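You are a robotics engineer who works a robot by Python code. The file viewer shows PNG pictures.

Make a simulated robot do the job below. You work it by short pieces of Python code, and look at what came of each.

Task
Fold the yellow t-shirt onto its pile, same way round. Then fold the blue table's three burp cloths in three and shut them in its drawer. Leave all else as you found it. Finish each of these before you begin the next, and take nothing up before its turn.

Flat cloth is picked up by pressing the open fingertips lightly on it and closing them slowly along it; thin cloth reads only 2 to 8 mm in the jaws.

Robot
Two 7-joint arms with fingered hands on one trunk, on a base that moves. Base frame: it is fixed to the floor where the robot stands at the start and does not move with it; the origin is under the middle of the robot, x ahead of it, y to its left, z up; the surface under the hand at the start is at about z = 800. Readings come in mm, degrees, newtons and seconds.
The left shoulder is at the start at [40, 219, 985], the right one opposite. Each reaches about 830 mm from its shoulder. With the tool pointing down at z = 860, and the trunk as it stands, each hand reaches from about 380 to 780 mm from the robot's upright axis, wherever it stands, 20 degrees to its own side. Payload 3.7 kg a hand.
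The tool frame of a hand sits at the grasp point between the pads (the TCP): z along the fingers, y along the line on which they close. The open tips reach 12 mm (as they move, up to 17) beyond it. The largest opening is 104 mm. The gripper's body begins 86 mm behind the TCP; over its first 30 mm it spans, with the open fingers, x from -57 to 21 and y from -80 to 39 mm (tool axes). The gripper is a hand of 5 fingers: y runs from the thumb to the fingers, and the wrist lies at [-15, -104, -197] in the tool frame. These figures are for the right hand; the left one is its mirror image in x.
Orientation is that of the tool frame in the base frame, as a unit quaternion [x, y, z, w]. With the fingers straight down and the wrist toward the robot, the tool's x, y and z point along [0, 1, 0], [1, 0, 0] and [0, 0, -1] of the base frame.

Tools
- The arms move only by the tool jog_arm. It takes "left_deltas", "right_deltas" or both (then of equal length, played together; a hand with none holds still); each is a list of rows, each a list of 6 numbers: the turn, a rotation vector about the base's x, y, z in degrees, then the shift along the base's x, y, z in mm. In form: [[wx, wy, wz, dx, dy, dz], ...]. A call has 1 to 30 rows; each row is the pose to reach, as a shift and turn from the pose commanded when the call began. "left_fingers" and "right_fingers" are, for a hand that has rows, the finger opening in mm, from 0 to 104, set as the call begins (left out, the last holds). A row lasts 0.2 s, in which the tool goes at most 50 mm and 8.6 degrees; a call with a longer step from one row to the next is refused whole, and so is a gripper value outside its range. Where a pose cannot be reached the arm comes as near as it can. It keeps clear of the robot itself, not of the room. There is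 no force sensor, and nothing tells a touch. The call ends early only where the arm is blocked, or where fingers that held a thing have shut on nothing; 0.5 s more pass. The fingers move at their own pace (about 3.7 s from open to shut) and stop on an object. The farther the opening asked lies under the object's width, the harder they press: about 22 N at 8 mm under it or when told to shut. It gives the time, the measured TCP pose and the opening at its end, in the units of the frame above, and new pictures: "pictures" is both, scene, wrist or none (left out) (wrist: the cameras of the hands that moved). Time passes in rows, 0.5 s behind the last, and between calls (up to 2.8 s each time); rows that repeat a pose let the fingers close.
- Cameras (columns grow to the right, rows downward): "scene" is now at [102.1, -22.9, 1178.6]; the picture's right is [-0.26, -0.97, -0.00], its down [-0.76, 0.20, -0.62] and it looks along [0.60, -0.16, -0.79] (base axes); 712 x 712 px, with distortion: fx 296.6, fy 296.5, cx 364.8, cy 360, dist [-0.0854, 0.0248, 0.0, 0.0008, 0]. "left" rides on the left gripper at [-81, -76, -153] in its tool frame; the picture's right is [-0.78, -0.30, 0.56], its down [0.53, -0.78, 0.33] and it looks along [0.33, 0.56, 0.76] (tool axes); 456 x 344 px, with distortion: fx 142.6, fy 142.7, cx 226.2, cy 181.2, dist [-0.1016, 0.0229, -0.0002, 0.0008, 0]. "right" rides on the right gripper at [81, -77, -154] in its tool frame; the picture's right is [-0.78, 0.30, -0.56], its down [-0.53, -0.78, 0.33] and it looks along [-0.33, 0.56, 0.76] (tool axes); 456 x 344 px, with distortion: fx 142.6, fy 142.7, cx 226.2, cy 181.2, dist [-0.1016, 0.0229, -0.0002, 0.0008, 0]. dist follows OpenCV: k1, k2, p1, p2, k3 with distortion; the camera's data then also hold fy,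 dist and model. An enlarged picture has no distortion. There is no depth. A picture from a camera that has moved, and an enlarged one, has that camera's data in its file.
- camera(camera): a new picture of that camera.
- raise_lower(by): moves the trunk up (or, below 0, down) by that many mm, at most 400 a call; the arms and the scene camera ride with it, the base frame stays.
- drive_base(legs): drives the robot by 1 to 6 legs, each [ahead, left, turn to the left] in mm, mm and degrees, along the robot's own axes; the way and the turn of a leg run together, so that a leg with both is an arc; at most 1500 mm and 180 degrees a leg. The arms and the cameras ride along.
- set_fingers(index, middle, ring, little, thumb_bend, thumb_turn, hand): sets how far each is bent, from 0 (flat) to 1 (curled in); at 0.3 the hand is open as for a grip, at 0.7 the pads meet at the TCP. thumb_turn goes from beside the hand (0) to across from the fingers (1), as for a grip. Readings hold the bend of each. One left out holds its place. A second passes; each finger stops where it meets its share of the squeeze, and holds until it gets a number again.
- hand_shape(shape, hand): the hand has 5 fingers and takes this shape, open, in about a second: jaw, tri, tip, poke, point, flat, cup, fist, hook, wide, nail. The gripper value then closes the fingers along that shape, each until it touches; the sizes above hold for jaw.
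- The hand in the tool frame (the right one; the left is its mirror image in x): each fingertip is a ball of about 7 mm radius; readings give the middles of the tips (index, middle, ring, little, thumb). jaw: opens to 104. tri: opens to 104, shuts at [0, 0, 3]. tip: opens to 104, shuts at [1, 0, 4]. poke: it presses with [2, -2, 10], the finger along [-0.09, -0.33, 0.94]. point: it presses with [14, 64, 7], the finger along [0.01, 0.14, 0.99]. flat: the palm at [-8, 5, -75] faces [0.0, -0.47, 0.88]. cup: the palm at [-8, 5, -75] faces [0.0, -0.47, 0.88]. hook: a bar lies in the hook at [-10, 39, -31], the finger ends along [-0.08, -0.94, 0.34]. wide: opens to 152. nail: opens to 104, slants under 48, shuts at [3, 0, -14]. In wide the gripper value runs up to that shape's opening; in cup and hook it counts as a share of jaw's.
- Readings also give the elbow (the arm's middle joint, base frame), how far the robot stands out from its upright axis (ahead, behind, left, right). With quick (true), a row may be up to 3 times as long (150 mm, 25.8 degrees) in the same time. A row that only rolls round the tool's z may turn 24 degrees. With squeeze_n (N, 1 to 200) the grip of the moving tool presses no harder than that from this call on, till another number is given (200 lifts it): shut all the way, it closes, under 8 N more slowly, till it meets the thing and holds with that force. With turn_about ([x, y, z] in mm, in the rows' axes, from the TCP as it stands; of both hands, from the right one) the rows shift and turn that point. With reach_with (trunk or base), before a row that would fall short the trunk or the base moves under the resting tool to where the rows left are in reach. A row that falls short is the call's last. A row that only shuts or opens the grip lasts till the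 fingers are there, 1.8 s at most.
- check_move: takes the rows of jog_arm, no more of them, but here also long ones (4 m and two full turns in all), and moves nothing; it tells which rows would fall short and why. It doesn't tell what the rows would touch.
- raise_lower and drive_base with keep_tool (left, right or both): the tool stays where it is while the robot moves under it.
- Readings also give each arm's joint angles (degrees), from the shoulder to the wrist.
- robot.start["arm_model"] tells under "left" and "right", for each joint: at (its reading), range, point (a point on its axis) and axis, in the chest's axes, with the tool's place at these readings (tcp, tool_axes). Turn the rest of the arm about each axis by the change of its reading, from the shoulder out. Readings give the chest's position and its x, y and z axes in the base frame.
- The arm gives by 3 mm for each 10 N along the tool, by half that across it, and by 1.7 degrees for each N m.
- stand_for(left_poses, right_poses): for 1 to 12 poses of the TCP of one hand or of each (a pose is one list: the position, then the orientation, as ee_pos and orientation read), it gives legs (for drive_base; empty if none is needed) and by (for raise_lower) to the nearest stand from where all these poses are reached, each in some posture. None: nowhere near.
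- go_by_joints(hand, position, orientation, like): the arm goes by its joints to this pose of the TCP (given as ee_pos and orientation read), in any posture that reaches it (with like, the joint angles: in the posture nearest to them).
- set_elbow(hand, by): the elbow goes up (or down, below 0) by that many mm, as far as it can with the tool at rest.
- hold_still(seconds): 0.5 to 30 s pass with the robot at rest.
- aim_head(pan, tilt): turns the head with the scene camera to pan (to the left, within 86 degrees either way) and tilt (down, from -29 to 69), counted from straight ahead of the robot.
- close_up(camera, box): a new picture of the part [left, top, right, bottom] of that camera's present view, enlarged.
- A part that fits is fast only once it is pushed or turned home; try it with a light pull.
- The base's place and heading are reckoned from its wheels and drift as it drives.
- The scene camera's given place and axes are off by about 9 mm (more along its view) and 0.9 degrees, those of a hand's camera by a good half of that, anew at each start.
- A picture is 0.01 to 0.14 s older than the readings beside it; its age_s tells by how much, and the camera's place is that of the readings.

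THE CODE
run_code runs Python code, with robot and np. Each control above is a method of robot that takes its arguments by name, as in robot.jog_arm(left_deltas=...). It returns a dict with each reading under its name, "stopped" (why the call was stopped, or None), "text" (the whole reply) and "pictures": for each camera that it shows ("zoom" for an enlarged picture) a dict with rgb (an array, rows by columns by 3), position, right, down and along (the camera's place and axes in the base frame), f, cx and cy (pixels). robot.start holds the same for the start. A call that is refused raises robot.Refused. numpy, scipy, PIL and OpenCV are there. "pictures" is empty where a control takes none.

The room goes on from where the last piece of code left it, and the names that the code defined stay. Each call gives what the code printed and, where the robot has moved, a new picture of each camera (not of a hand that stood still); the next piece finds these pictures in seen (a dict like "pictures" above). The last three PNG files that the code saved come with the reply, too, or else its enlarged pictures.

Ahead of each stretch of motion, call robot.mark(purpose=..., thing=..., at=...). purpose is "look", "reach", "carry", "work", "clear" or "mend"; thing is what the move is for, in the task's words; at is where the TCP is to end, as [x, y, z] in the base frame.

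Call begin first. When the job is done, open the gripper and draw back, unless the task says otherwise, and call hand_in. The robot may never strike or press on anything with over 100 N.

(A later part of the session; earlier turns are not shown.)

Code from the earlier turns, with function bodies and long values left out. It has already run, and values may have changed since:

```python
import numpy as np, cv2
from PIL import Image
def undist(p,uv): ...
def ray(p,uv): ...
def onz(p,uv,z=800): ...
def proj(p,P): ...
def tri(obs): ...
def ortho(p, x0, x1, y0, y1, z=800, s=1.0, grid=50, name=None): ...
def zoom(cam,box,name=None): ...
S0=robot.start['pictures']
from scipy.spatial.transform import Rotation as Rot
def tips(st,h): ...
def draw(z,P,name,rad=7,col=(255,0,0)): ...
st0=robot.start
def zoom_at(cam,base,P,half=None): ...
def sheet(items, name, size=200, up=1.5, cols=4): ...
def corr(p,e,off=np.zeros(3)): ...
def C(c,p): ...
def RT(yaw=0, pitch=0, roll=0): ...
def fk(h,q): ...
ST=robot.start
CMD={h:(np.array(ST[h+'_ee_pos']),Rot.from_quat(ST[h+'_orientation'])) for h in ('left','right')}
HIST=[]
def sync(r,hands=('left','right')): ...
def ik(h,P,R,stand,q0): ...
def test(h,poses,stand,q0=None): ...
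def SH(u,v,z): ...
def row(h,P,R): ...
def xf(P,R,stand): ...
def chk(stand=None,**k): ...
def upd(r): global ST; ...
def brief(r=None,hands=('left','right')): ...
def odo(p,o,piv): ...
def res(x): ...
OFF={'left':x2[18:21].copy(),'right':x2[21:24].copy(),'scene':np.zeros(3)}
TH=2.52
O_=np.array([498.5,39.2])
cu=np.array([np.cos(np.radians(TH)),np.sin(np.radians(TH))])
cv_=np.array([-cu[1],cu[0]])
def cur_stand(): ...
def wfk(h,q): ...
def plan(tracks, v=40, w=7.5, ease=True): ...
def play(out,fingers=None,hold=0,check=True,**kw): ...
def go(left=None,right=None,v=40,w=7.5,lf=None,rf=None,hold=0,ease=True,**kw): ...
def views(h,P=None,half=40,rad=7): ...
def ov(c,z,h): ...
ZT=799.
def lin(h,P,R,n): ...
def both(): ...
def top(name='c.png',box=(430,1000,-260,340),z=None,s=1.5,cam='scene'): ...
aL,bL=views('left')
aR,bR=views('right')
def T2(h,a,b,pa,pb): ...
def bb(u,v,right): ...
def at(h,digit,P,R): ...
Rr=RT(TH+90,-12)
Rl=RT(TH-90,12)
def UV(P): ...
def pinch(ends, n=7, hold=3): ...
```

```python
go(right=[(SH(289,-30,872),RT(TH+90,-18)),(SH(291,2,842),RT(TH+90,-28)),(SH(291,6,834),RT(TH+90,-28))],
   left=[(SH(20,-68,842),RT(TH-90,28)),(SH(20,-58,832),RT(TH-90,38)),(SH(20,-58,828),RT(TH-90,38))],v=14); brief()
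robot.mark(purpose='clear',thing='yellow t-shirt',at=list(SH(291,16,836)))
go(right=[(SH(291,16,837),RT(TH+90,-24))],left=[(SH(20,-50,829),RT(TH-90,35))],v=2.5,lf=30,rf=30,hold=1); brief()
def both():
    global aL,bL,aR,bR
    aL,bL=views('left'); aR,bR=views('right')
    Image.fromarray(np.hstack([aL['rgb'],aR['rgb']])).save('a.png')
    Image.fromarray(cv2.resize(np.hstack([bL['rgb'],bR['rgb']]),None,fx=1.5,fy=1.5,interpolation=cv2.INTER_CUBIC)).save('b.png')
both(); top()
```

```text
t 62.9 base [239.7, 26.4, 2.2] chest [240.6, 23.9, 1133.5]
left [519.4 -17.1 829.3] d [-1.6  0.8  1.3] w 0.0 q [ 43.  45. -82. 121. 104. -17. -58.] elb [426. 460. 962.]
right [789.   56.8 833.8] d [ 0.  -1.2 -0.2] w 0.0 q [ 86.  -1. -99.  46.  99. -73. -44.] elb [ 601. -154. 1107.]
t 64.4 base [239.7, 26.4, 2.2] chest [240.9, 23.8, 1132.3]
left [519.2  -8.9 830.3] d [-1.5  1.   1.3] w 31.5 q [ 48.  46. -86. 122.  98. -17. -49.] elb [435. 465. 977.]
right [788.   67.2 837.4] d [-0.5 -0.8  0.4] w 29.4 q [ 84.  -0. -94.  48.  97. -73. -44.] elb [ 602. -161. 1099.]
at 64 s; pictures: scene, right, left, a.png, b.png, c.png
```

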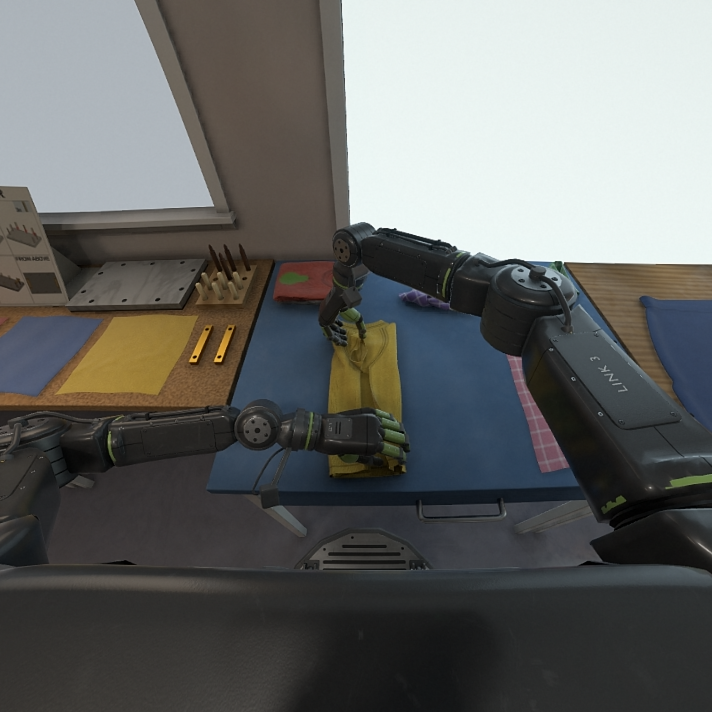

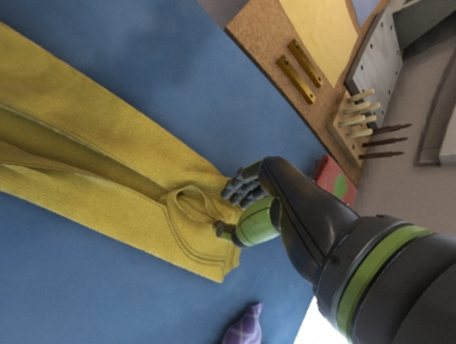

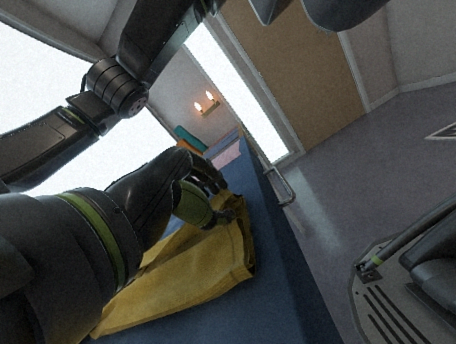

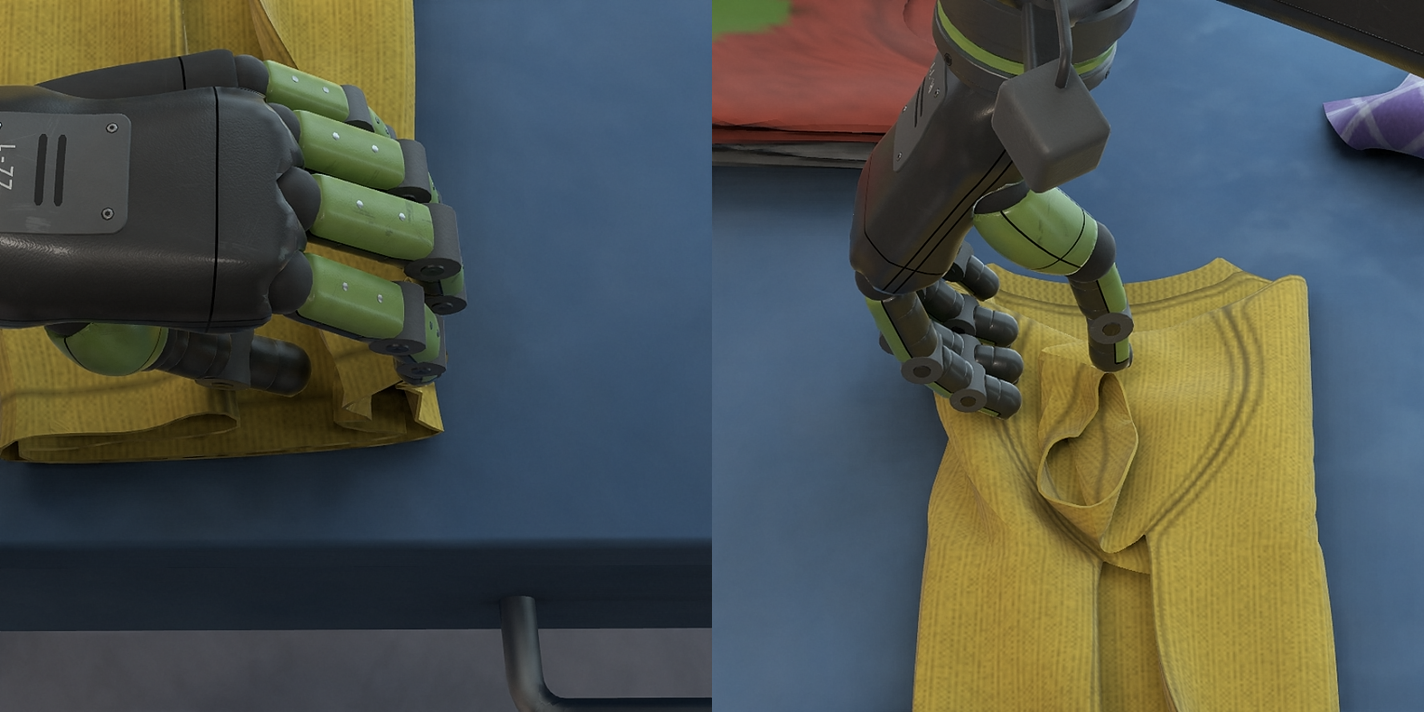

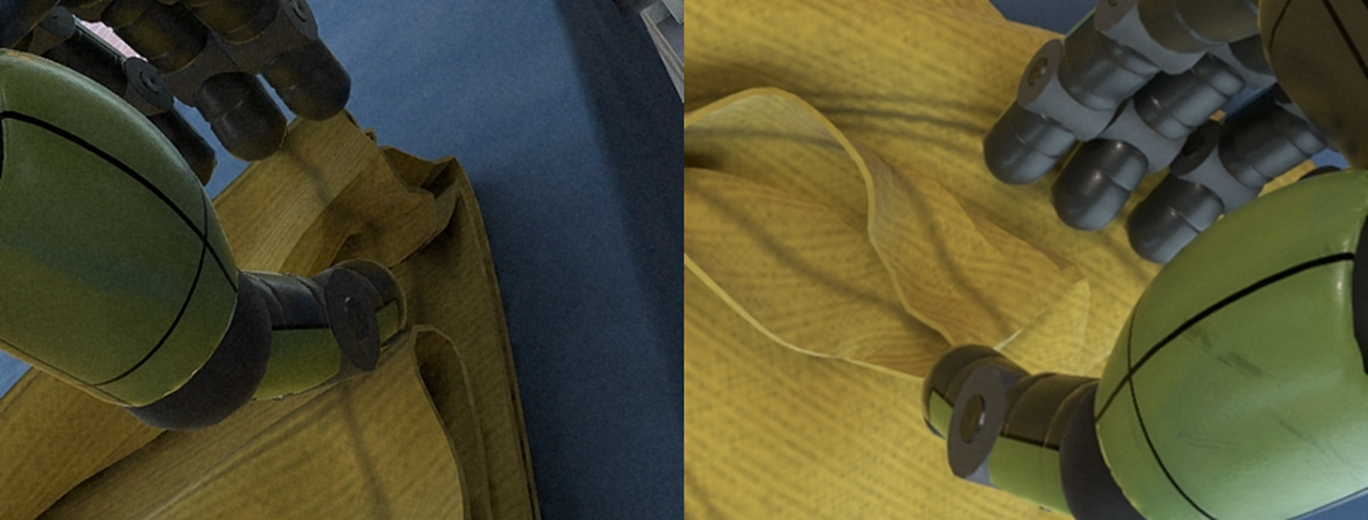

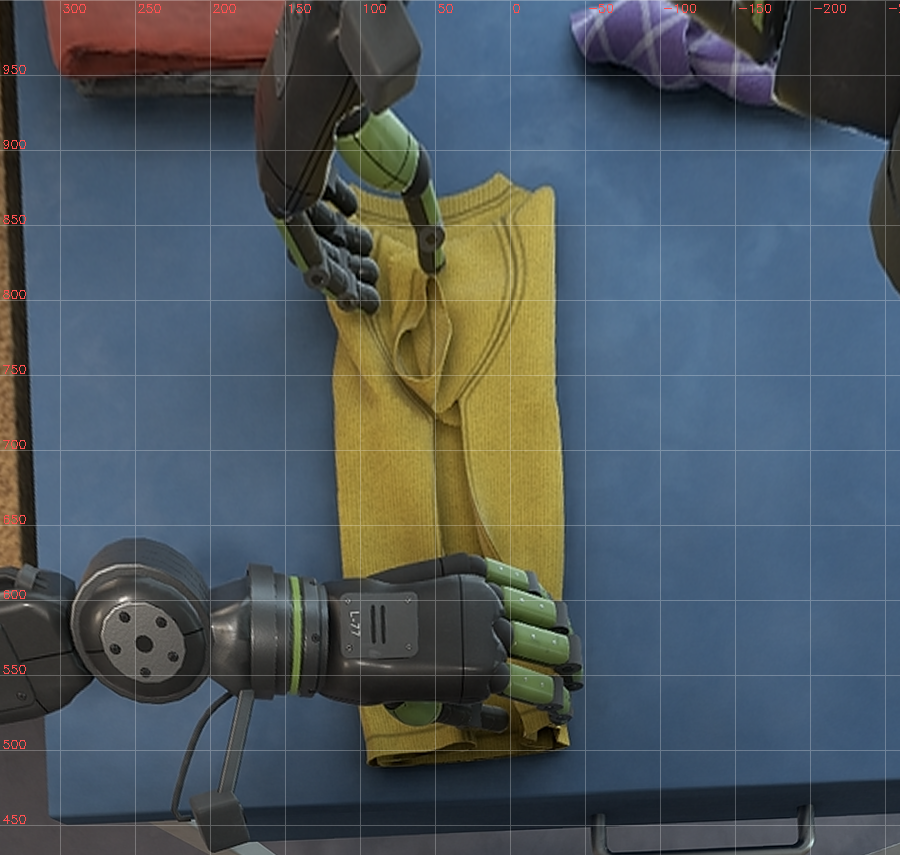

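```python
print('hem tip',T2('left',aL,bL,(405,384),bb(350,112,0)))
print('hem bend',T2('left',aL,bL,(333,410),bb(436,228,0)))
print('fold',T2('left',aL,bL,(444,430),bb(455,158,0)))
print('cuff top end',T2('right',aR,bR,(1108-712,372),bb(965,362,1)))
print('cuff tip',T2('right',aR,bR,(1042-712,348),bb(1085,278,1)))
robot.mark(purpose='work',thing='yellow t-shirt',at=list(SH(22,20,828)))
Rl=RT(TH-90,-12); Rr=RT(TH+90,12)
go(right=[at('right','thumb',SH(282,-14,848),RT(TH+90,-6)),at('right','thumb',SH(274,-30,840),Rr),at('right','thumb',SH(272,-26,827),Rr)],
   left=[at('left','f',SH(25,-80,845),RT(TH-90,8)),at('left','f',SH(25,-96,834),Rl),at('left','f',SH(25,-94,821),Rl)],v=14)
go(right=[at('right','thumb',SH(268,10,827),Rr),at('right','thumb',SH(262,55,825),Rr)],
   left=[at('left','f',SH(25,-50,822),Rl),at('left','f',SH(23,-5,820),Rl)],v=11); brief()
both(); top()
```

```text
hem tip (array([507.7, -25.5, 834.5]), [1.7, 1.7], 'uv', array([  6.4, -65. ]))
hem bend (array([503.7,  -6.3, 814.6]), [0.5, 0.5], 'uv', array([  3.2, -45.6]))
fold (array([503.3, -39.8, 807.2]), [1.3, 1.3], 'uv', array([  1.3, -79.2]))
cuff top end (array([796.5,  52.2, 824.6]), [1.1, 1.1], 'uv', array([298.3,  -0.1]))
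cuff tip (array([808.3,  78.2, 825.1]), [0.3, 0.3], 'uv', array([311.2,  25.3]))
t 70.5 base [239.7, 26.4, 2.2] chest [240.9, 23.1, 1133.5]
left [517.7  58.7 830. ] d [-1.6  1.2  1.3] w 31.5 q [ 74.  34. -94. 129.  70. -64.   6.] elb [ 527.  413. 1058.]
right [756.2 122.1 832.8] d [-0.2 -0.2  0.3] w 29.4 q [ 69.  14. -79.  66. 106. -52. -54.] elb [ 583. -242. 1028.]
at 71 s; pictures: scene, right, left, a.png, b.png, c.png
```

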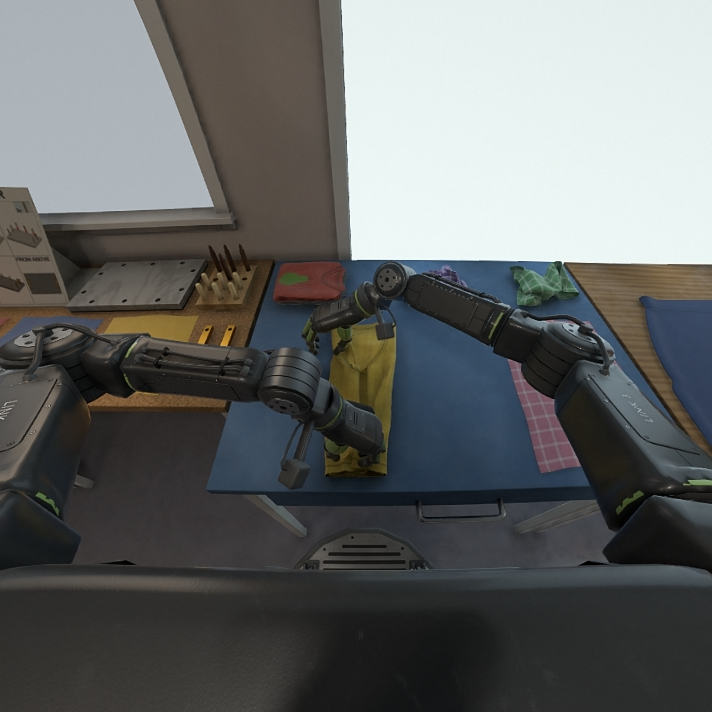

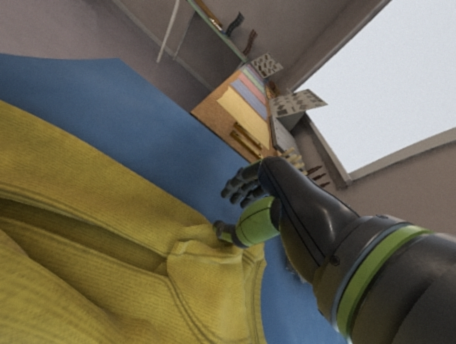

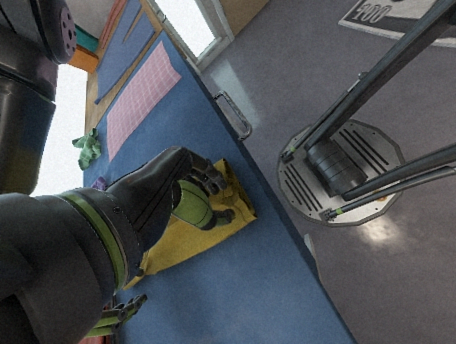

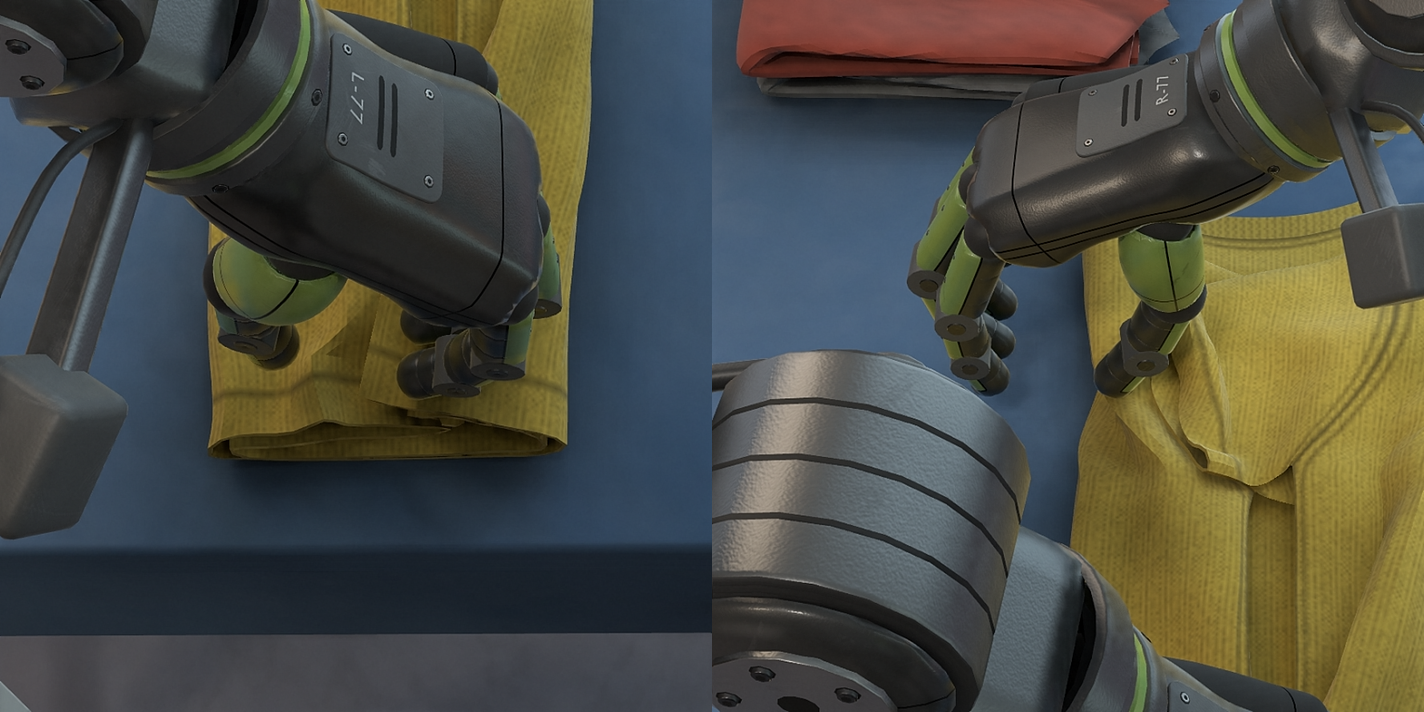

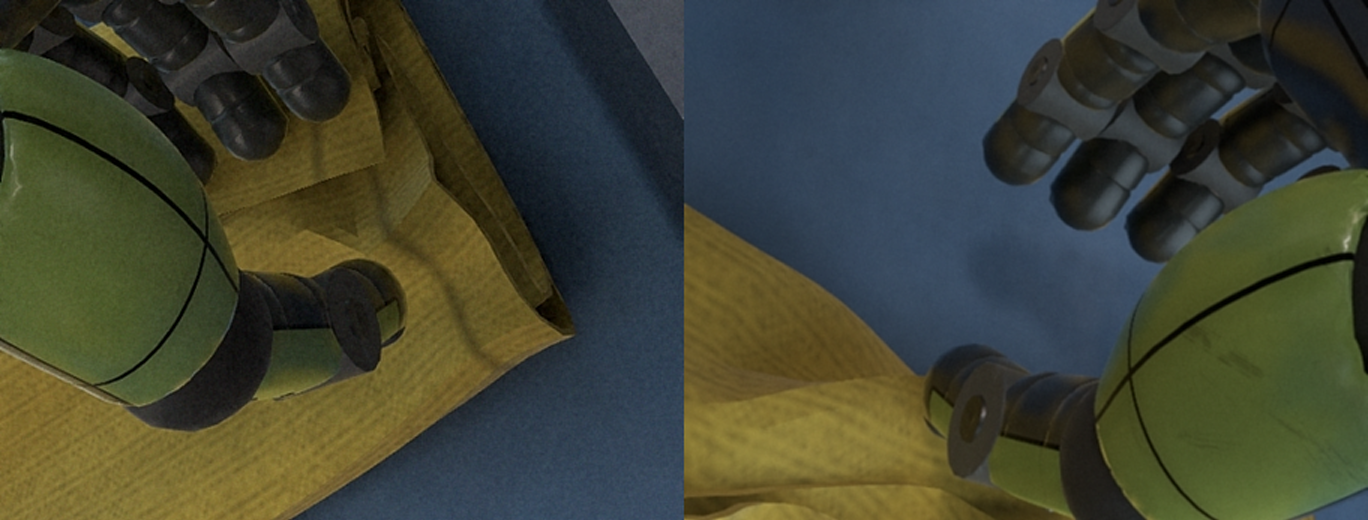

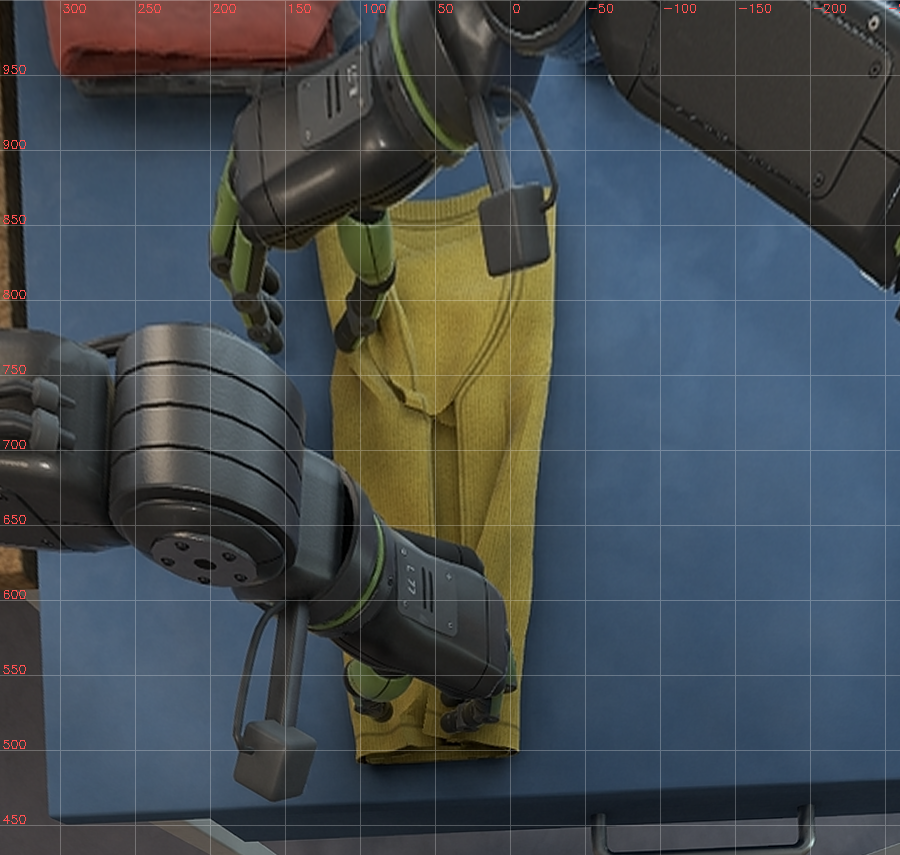

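```python
zoom('scene',[315,395,405,485],'a.png')
z=zoom('left',[190,140,290,240]); Image.fromarray(cv2.resize(z['rgb'],None,fx=2,fy=2,interpolation=cv2.INTER_CUBIC)).save('b.png')
z=zoom('right',[0,90,300,344]); Image.fromarray(cv2.resize(z['rgb'],None,fx=2,fy=2,interpolation=cv2.INTER_CUBIC)).save('c.png')
for h in('left','right'): print(h,UV(tips(ST,h)+OFF[h]))
```

```text
left [[ 12.6  -3.7 821.5]
 [ 30.   -5.  821. ]
 [ 47.3  -5.8 824.9]
 [ 61.5 -10.7 835.9]
 [ 18.6  39.6 832.2]]
right [[255.5  99.9 833.2]
 [272.6  98.  833.7]
 [289.1  99.1 837.2]
 [303.7  97.1 849.5]
 [261.8  54.8 825.3]]
at 71 s; pictures: a.png, b.png, c.png
```

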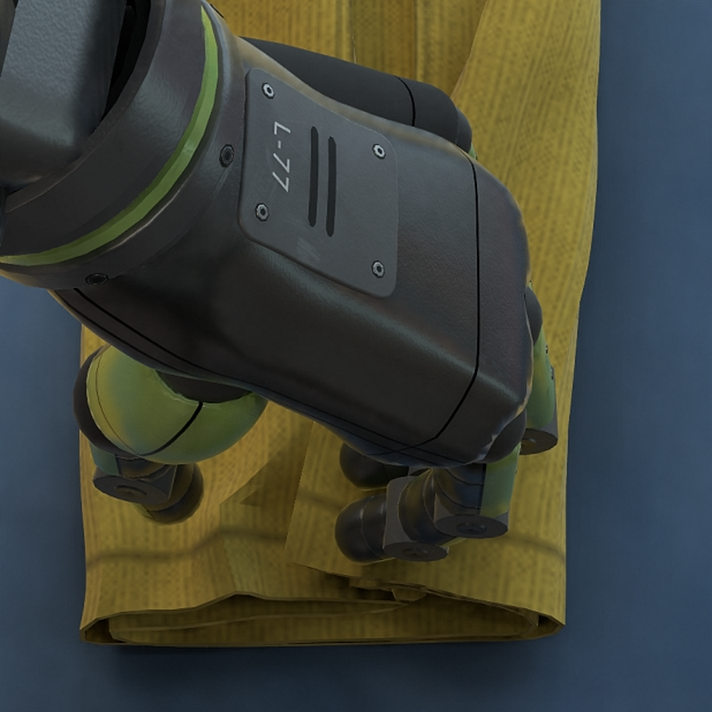

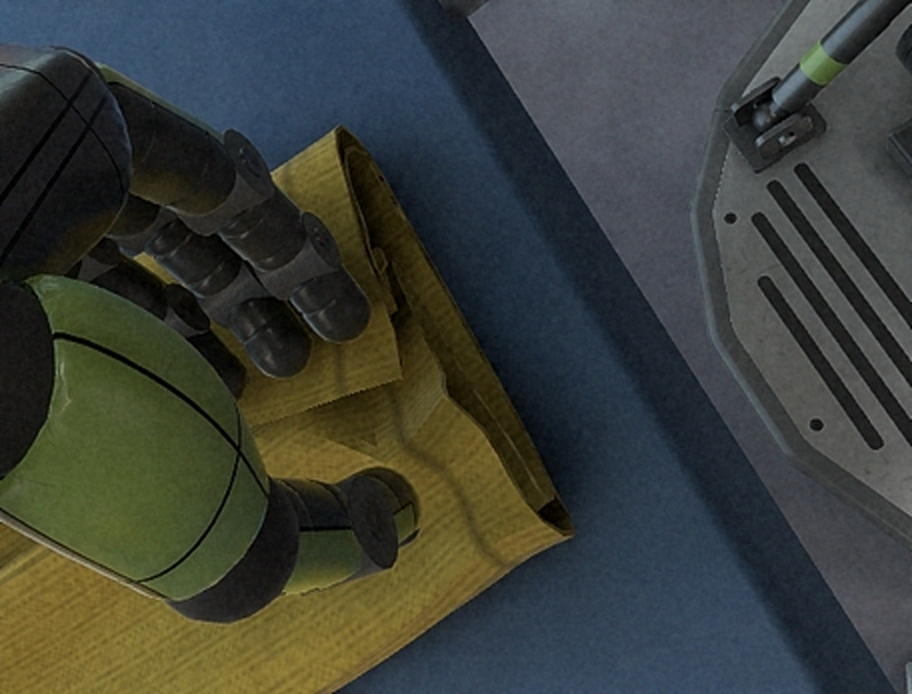

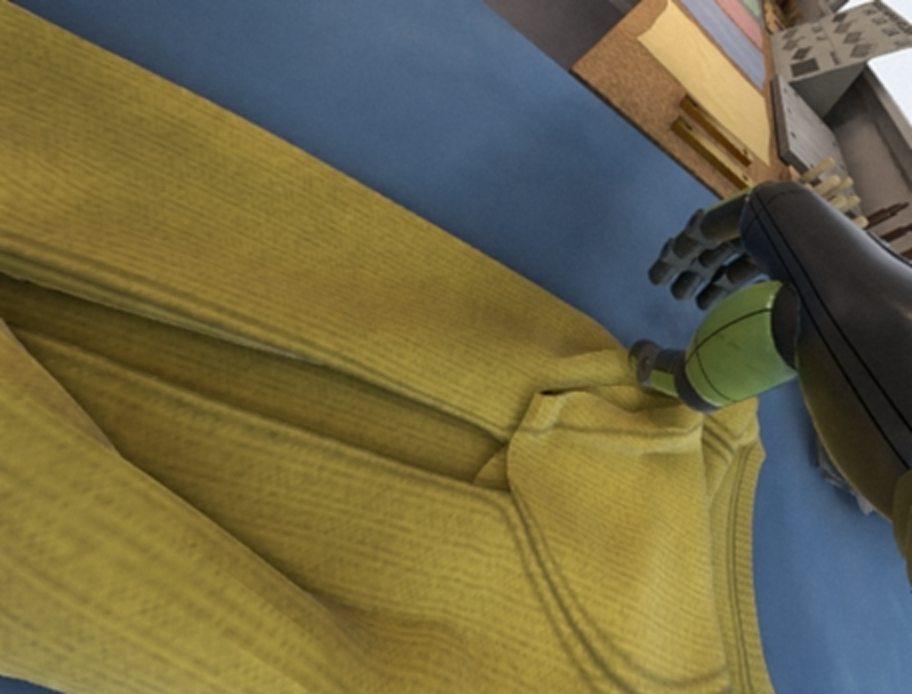

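```python
robot.mark(purpose='mend',thing='yellow t-shirt',at=list(SH(24,-8,817)))
Rl=RT(TH-90,2)
go(left=[(SH(22,26,836),RT(TH-90,-3)),(SH(24,30,828),Rl),(SH(24,30,815.5),Rl)],
   right=[(SH(268,62,860),RT(TH+88,8)),(SH(280,10,885),RT(TH+78,4)),(SH(295,-50,890),RT(TH+65,0))],v=22); brief()
print(UV(tips(ST,'left')+OFF['left']))
play({'left':lin('left',SH(24,-5,815.5),RT(TH-90,0),13)},{'left':100},hold=1); brief()
print(UV(tips(ST,'left')+OFF['left']))
both(); top()
```

```text
t 72.6 base [239.7, 26.4, 2.2] chest [240.7, 22.9, 1133.0]
left [519.8  70.7 817. ] d [-1.4  0.5  1.5] w 31.5 q [ 67.  46. -92. 130.  70. -47.  -6.] elb [ 473.  468. 1041.]
right [794.8   2.  889.8] d [-0.6 -0.2 -0.2] w 29.4 q [ 83.  30. -88.  81.  95. -52. -18.] elb [ 576. -324. 1101.]
[[ 15.3   6.8 813.6]
 [ 32.7   5.4 813.5]
 [ 50.    5.6 817.6]
 [ 64.1   3.5 829.4]
 [ 21.2  51.4 813.7]]
t 75.5 base [239.7, 26.4, 2.2] chest [240.8, 22.7, 1132.9]
left [521.9  35.8 817.1] d [-0.8  0.5  1.6] w 95.1 q [ 67.  38. -92. 128.  65. -52.   1.] elb [ 501.  434. 1029.]
right [794.7   1.  890. ] d [-0.7 -1.2  0. ] w 29.4 q [ 83.  30. -88.  81.  95. -52. -18.] elb [ 576. -325. 1101.]
[[ 16.3 -62.7 814. ]
 [ 33.  -63.1 813. ]
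 [ 50.3 -63.5 817.1]
 [ 64.4 -61.3 835.5]
 [ 20.2  51.7 815. ]]
at 76 s; pictures: scene, right, left, a.png, b.png, c.png
```

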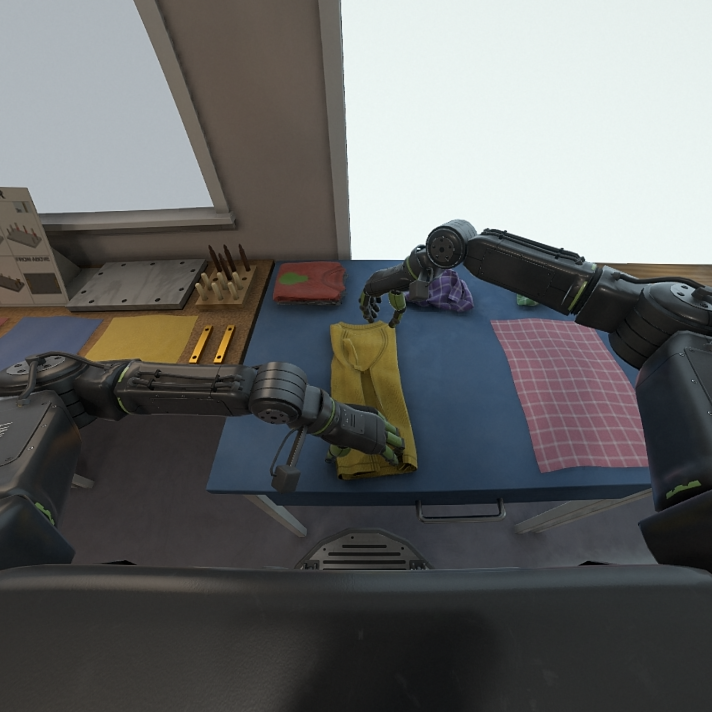

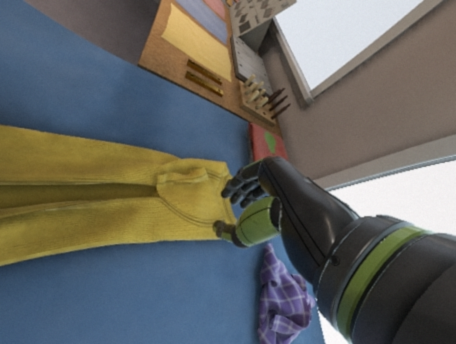

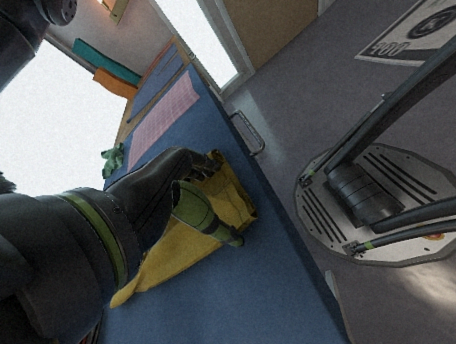

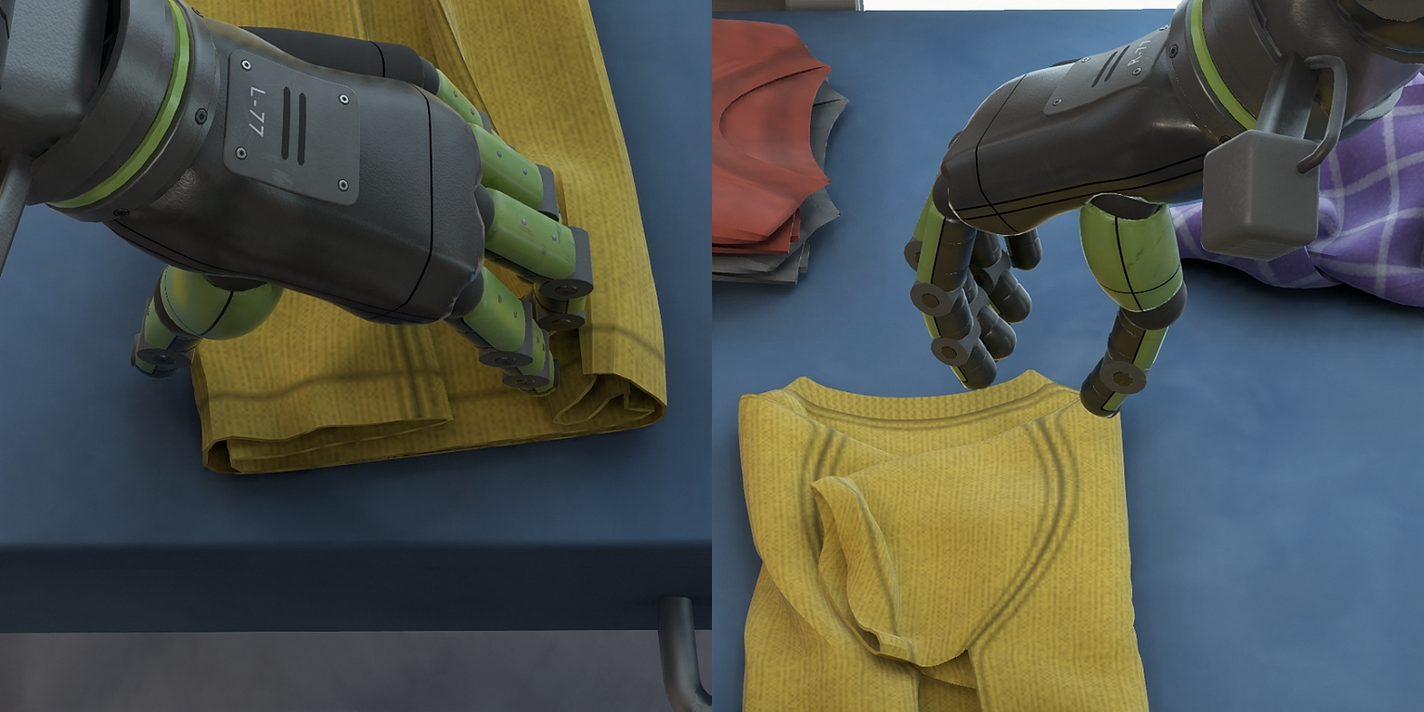

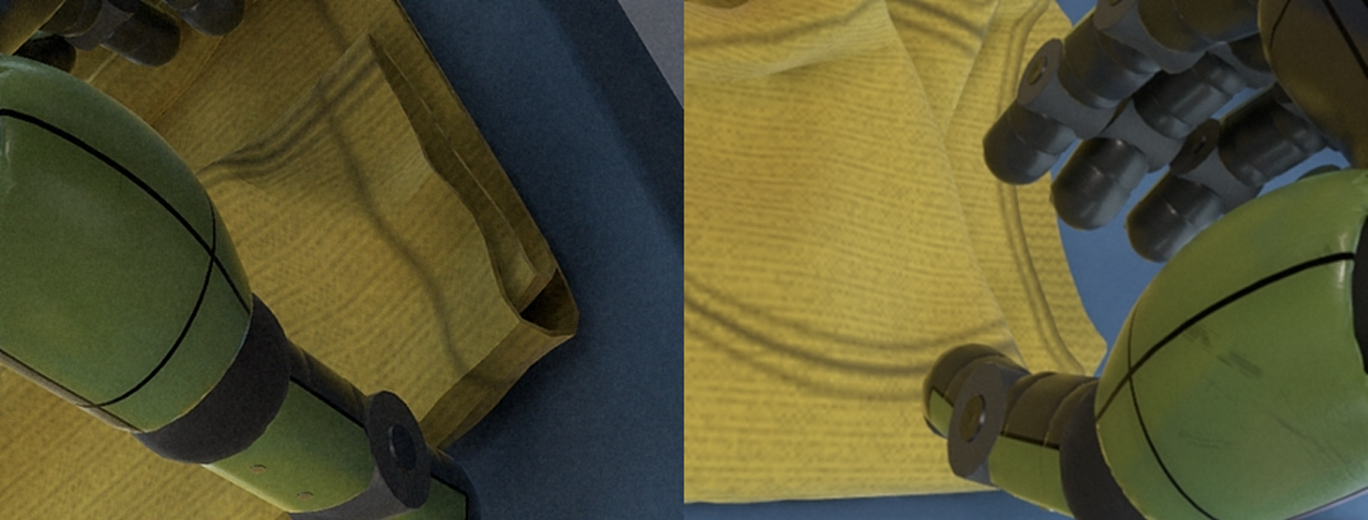

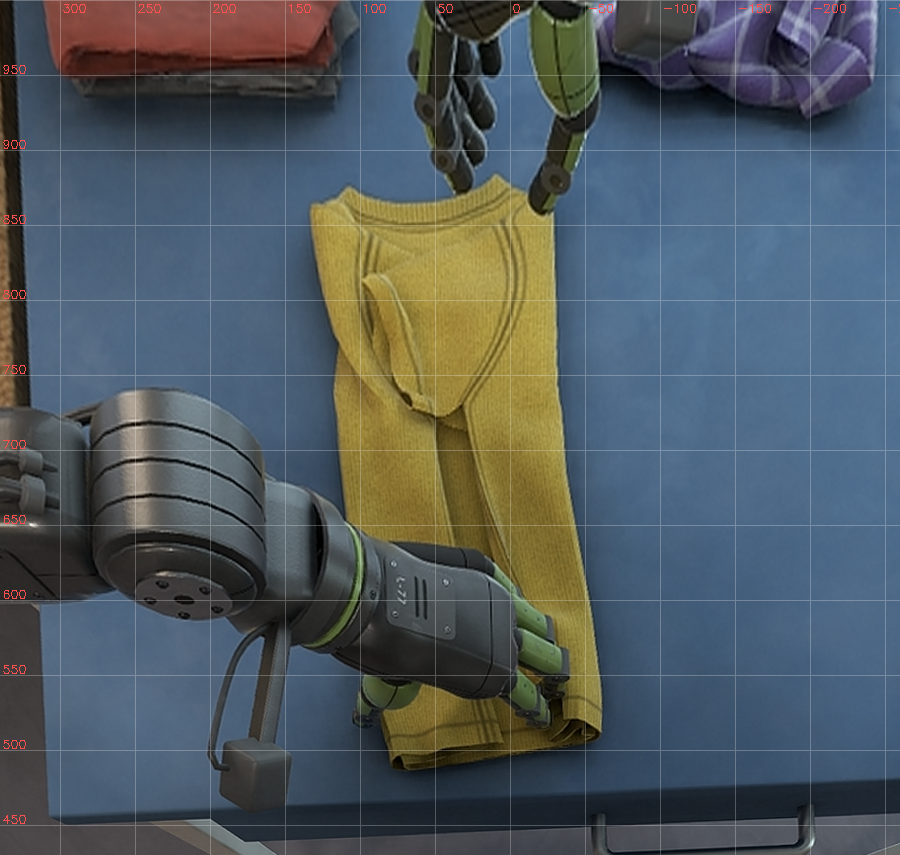

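```python
def handcam(st,h):
    R=Rot.from_quat(st[h+'_orientation']); b=S0[h]; R0_=Rot.from_quat(st0[h+'_orientation']); D=R*R0_.inv()
    p={k:b[k] for k in('f','fy','cx','cy','dist')}
    p['position']=np.array(st[h+'_ee_pos'])+D.apply(b['position']-np.array(st0[h+'_ee_pos']))
    for k in('right','down','along'): p[k]=D.apply(b[k])
    return C(h,p)
Ht={h['time_s']:h for h in HIST}; print(list(Ht))
c1=handcam(Ht[15.1],'right'); c2=handcam(Ht[26.8],'right'); c3=handcam(Ht[34.2],'right'); c4=handcam(Ht[48.8],'right')
for uv in [(88,48),(12,70),(0,72)]:
    d=ray(c1,[uv])[0]; print(uv,c1['position'],[ (c1['position']+d*t).round(0).tolist() for t in (100,200,300,400)])
print('base', onz(c4,[(172,170),(42,160),(100,120),(110,226)],130))
print('strut', [ (c4['position']+ray(c4,[uv])[0]*t).round(0).tolist() for uv in [(5,5),(0,160)] for t in (500,700,900)])
q0=np.array([60,30,-70,80,90,-70,-20.])
for stand in [(275,40,30,150),(275,40,45,150),(265,60,60,150),(265,60,75,150),(320,-40,30,150),(320,-40,50,150),(275,40,50,100)]:
    print(stand)
    test('right',[([1015,90,1040],RT(93,10)),([1015,290,850],RT(93,0)),([1015,290,850],RT(93,0,-15)),([1015,290,850],RT(93,-15,-20))],stand,q0)
```

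```text
[2.4, 5.0, 6.1, 9.9, 15.1, 18.4, 19.9, 23.8, 26.8, 34.2, 41.4, 42.7, 46.1, 48.8, 52.7, 54.0, 56.4, 59.9, 62.9, 64.4, 67.3, 70.5, 72.6, 75.5]
(88, 48) [ 436.5   78.  1067.9] [[375.0, 133.0, 1012.0], [314.0, 189.0, 955.0], [252.0, 244.0, 899.0], [191.0, 299.0, 843.0]]
(12, 70) [ 436.5   78.  1067.9] [[369.0, 110.0, 1001.0], [302.0, 142.0, 935.0], [235.0, 175.0, 868.0], [167.0, 207.0, 801.0]]
(0, 72) [ 436.5   78.  1067.9] [[369.0, 107.0, 1000.0], [301.0, 137.0, 933.0], [234.0, 167.0, 866.0], [166.0, 196.0, 798.0]]
base [[ 432.4  211.5  130. ]
 [ -40.2  -93.5  130. ]
 [ -19.4  205.6  130. ]
 [ 350.4 -199.8  130. ]]
strut [[86.0, 120.0, 672.0], [-54.0, 184.0, 545.0], [-195.0, 248.0, 418.0], [171.0, -96.0, 571.0], [64.0, -119.0, 403.0], [-43.0, -142.0, 236.0]]
(275, 40, 30, 150)
right [1015   90 1040] [ 95.  25. -42.   8.  87. -90. -78.] err 15.6 elbow [ 730.  -88. 1176.]
right [1015  290  850] [ 80.   5. -55.   7.  90. -61. -72.] err 72.2 elbow [ 697.   16. 1091.]
right [1015  290  850] [ 79.   4. -56.   8.  87. -52. -77.] err 35.7 elbow [ 692.   24. 1088.]
right [1015  290  850] [ 81.  -1. -62.   8.  72. -54. -69.] err 42.3 elbow [ 680.   46. 1096.]
(275, 40, 45, 150)
right [1015   90 1040] [ 86.  57. -55.  39. 107. -89. -64.] err 0.0 elbow [ 770. -137. 1134.]
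right [1015  290  850] [ 80.  23. -62.   8. 101. -66. -73.] err 28.5 elbow [ 741.   48. 1090.]
right [1015  290  850] [ 72.  29. -52.  30.  83. -58. -65.] err 0.0 elbow [ 750.    7. 1058.]
right [1015  290  850] [ 77.  22. -58.  22.  69. -61. -62.] err 0.0 elbow [ 737.   51. 1078.]
(265, 60, 60, 150)
right [1015   90 1040] [ 71.  84. -46.  49. 116. -89. -65.] err 0.0 elbow [ 769. -132. 1134.]
right [1015  290  850] [ 68.  49. -44.  25.  92. -72. -68.] err 0.0 elbow [ 776.   51. 1065.]
right [1015  290  850] [ 51.  59. -39.  57.  84. -58. -55.] err 0.0 elbow [ 776.  -23. 1038.]
right [1015  290  850] [ 62.  56. -53.  56.  72. -64. -48.] err 0.0 elbow [ 780.    7. 1057.]
(265, 60, 75, 150)
right [1015   90 1040] [ 94. 108. -71.  53. 120. -91. -68.] err 0.0 elbow [ 763. -114. 1137.]
right [1015  290  850] [ 33.  77. -30.  47. 112. -65. -63.] err 0.0 elbow [ 797.   18. 1076.]
right [1015  290  850] [ 25.  91. -45.  69. 121. -37. -60.] err 0.0 elbow [ 797.  -24. 1132.]
right [1015  290  850] [ 34.  84. -41.  70.  87. -53. -43.] err 0.0 elbow [ 799.   -3. 1104.]
(320, -40, 30, 150)
right [1015   90 1040] [ 90.  24. -53.  26.  98. -84. -62.] err 0.0 elbow [ 776. -162. 1148.]
right [1015  290  850] [ 81.  -2. -68.   7. 100. -56. -65.] err 74.7 elbow [ 720.  -29. 1091.]
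right [1015  290  850] [ 80.  -4. -70.   8.  94. -47. -69.] err 40.9 elbow [ 712.  -19. 1087.]
right [1015  290  850] [ 82.  -8. -75.   7.  80. -51. -60.] err 53.4 elbow [ 698.   -0. 1095.]
(320, -40, 50, 150)
right [1015   90 1040] [ 77.  65. -51.  63. 107. -80. -47.] err 0.0 elbow [ 822. -217. 1114.]
right [1015  290  850] [ 79.  20. -57.   8.  93. -64. -66.] err 14.4 elbow [ 776.   20. 1090.]
right [1015  290  850] [ 69.  31. -55.  41.  76. -55. -49.] err 0.0 elbow [ 797.  -43. 1046.]
right [1015  290  850] [ 76.  22. -61.  30.  65. -62. -48.] err 0.0 elbow [ 780.    8. 1071.]
(275, 40, 50, 100)
right [1015   90 1040] [ 95.  64. -61.  41. 108. -93. -61.] err 0.0 elbow [ 778. -131. 1109.]
right [1015  290  850] [ 84.  29. -56.   8.  93. -73. -71.] err 11.3 elbow [ 756.   60. 1065.]
right [1015  290  850] [ 71.  42. -53.  46.  82. -62. -54.] err 0.0 elbow [ 773.  -18. 1018.]
right [1015  290  850] [ 78.  36. -63.  41.  72. -68. -51.] err 0.0 elbow [ 768.   18. 1039.]
at 76 s; pictures: none, as the robot has not moved
```

```python
def frame(o,th):
    global O_,TH,cu,cv_
    O_=np.array(o,float);TH=th;cu=np.array([np.cos(np.radians(TH)),np.sin(np.radians(TH))]);cv_=np.array([-cu[1],cu[0]])
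frame([497,10],6.5)
def RH(h,yaw=30,lean=12,flip=0,pitch=0):
    s=1 if h=='left' else -1
    # lean: wrist leans outward; flip>0: fingers swing forward (about the v axis)
    return Rot.from_rotvec(np.append(cv_,0)*np.radians(-flip))*RT(TH-s*yaw,pitch,-s*lean)
for h in('left','right'):
    R=RH(h);s=1 if h=='left' else -1
    print(h,R.apply([-81*s,-76,-153]),R.apply([15*s,-104,-197]),R.apply(np.array([[-6*s,24,4],[11*s,24,4],[27*s,24,0],[0,-24,3]]))[:,2])
test('left',[(SH(29,50,815),RH('left',30,8)),(SH(185,50,920),RH('left',30,8,-8)),(SH(327,50,845),RH('left',30,8,-22))],cur_stand())
test('right',[(SH(29,-50,815),RH('right',30,8)),(SH(185,-50,920),RH('right',30,8,-8)),(SH(327,-50,845),RH('right',30,8,-22))],cur_stand())
chk(left=[(SH(29,50,850),RH('left',30,8)),(SH(29,50,815),RH('left',30,8)),(SH(185,50,920),RH('left',30,8,-8)),(SH(327,50,845),RH('left',30,8,-22))],
    right=[(SH(150,-120,880),RH('right',30,8)),(SH(29,-54,815),RH('right',30,8)),(SH(185,-54,920),RH('right',30,8,-8)),(SH(327,-54,845),RH('right',30,8,-22))])
```

```text
left [-88.6 -13.2 166.5] [-73.2  92.5 189.6] [-2.7 -6.2 -5.6 -2.9]
right [-89.3  -7.1 166.5] [ -50.5 -106.6  189.6] [-2.7 -6.2 -5.6 -2.9]
left [520.2  63.  815. ] [ 46.  38. -83. 143.  19. -84.  72.] err 0.0 elbow [452. 431. 952.]
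left [675.2  80.6 920. ] [ 77.  38. -78. 115.  66. -71.  55.] err 0.0 elbow [ 519.  435. 1081.]
left [816.2  96.7 845. ] [ 73.  18. -73.  58.  84. -70.  16.] err 0.0 elbow [ 563.  337. 1051.]
right [531.5 -36.4 815. ] [ 42.  51. -75. 143.  28. -70.  56.] err 0.0 elbow [ 444. -423.  978.]
right [686.5 -18.7 920. ] [ 75.  41. -74. 112.  73. -69.  39.] err 0.0 elbow [ 540. -378. 1074.]
right [827.6  -2.7 845. ] [ 74.  14. -72.  48.  87. -72.   2.] err 0.0 elbow [ 593. -239. 1056.]
left hand would fall short: row 1, 2 (row 1: joint 4 at its end (1 is at the shoulder); short by 9.0 mm and 11.0 degrees; another posture of the arm reaches the last pose; with reach_with the robot looks for a place from which the rows are in reach)
left fingertips at the last pose, as now bent (base frame): [[860.0, 68.0, 827.0], [865.0, 84.0, 821.0], [873.0, 99.0, 819.0], [882.0, 117.0, 831.0], [764.0, 120.0, 864.0]]
right fingertips at the last pose, as now bent (base frame): [[840.0, 12.0, 836.0], [848.0, -3.0, 831.0], [859.0, -16.0, 829.0], [872.0, -28.0, 835.0], [809.0, -20.0, 850.0]]
at 76 s; pictures: scene
```

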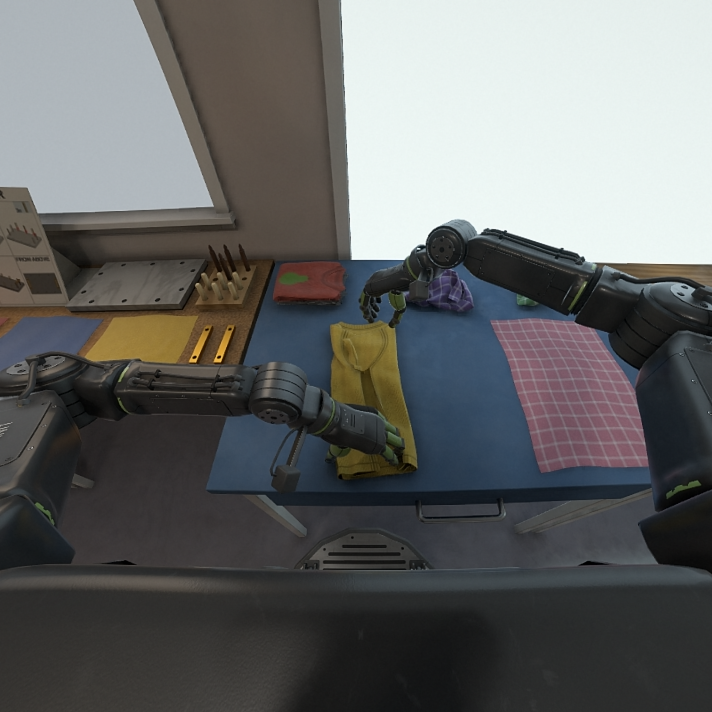

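```python
for yw,ln in [(42,6),(48,6)]:
    chk(left=[(SH(29,50,845),RH('left',yw,ln)),(SH(29,50,812),RH('left',yw,ln)),(SH(185,50,920),RH('left',yw,ln,-8)),(SH(327,50,845),RH('left',yw,ln,-20))],
    right=[(SH(150,-120,880),RH('right',yw,ln)),(SH(29,-54,812),RH('right',yw,ln)),(SH(185,-54,920),RH('right',yw,ln,-8)),(SH(327,-54,845),RH('right',yw,ln,-20))])
```

```text
every row is in reach
left fingertips at the last pose, as now bent (base frame): [[854.0, 59.0, 831.0], [863.0, 72.0, 825.0], [873.0, 86.0, 822.0], [886.0, 102.0, 835.0], [769.0, 130.0, 859.0]]
right fingertips at the last pose, as now bent (base frame): [[836.0, 14.0, 838.0], [847.0, 2.0, 832.0], [861.0, -9.0, 830.0], [876.0, -18.0, 836.0], [812.0, -24.0, 848.0]]
every row is in reach
left fingertips at the last pose, as now bent (base frame): [[850.0, 55.0, 833.0], [860.0, 67.0, 826.0], [872.0, 79.0, 823.0], [886.0, 95.0, 835.0], [772.0, 135.0, 858.0]]
right fingertips at the last pose, as now bent (base frame): [[834.0, 15.0, 838.0], [846.0, 4.0, 833.0], [861.0, -5.0, 830.0], [877.0, -13.0, 836.0], [814.0, -26.0, 848.0]]
at 76 s; pictures: scene
```

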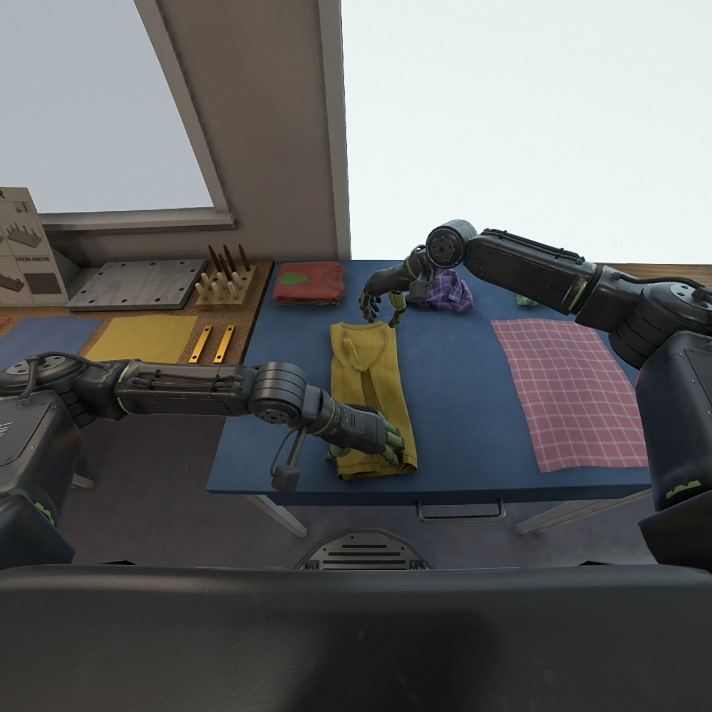

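```python
robot.mark(purpose='reach',thing='yellow t-shirt',at=list(SH(28,52,838)))
RLh,RRh=RH('left',41,6),RH('right',41,6)
go(left=[(CMD['left'][0]+[0,0,32],CMD['left'][1]),(SH(32,55,866),RH('left',65,3)),(SH(28,54,860),RH('left',48,6)),(SH(28,53,838),RLh)],
   right=[(SH(255,-75,895),RH('right',58,2)),(SH(150,-115,890),RH('right',50,4)),(SH(60,-85,868),RH('right',43,6)),(SH(28,-58,840),RRh)],lf=36,rf=36,v=32); brief()
both(); top(box=(430,950,-200,260),s=1.8,z=ZT+10)
for h in('left','right'): print(h,UV(tips(ST,h)+OFF[h]))
```

```text
left hand would fall short: row 10, 11, 12 (row 10: joint 4 at its end (1 is at the shoulder); short by 4.0 mm and 5.0 degrees; the last pose is in reach with the trunk moved by 50.0 mm; with reach_with the robot looks for a place from which the rows are in reach)
left fingertips at the last pose, as now bent (base frame): [[561.0, 29.0, 837.0], [570.0, 43.0, 834.0], [581.0, 57.0, 836.0], [588.0, 72.0, 853.0], [469.0, 99.0, 837.0]]
right fingertips at the last pose, as now bent (base frame): [[542.0, -24.0, 837.0], [554.0, -36.0, 835.0], [567.0, -47.0, 837.0], [580.0, -57.0, 848.0], [515.0, -62.0, 837.0]]
Traceback (most recent call last):
  File "code34", line 4, in <module>
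    go(left=[(CMD['left'][0]+[0,0,32],CMD['left'][1]),(SH(32,55,866),RH('left',65,3)),(SH(28,54,860),RH('left',48,6)),(SH(28,53,838),RLh)],
    ~~^^^^^^^^^^^^^^^^^^^^^^^^^^^^^^^^^^^^^^^^^^^^^^^^^^^^^^^^^^^^^^^^^^^^^^^^^^^^^^^^^^^^^^^^^^^^^^^^^^^^^^^^^^^^^^^^^^^^^^^^^^^^^^^^^^^^^
  File "code16", line 44, in go
    return play(plan(tr,v,w,ease),f,hold,**kw)
  File "code16", line 33, in play
    if 'every row is in reach' not in c['text']: print(c['text']); raise RuntimeError('out of reach')
                                                                   ^^^^^^^^^^^^^^^^^^^^^^^^^^^^^^^^^^
RuntimeError: out of reach
at 76 s; pictures: scene
```

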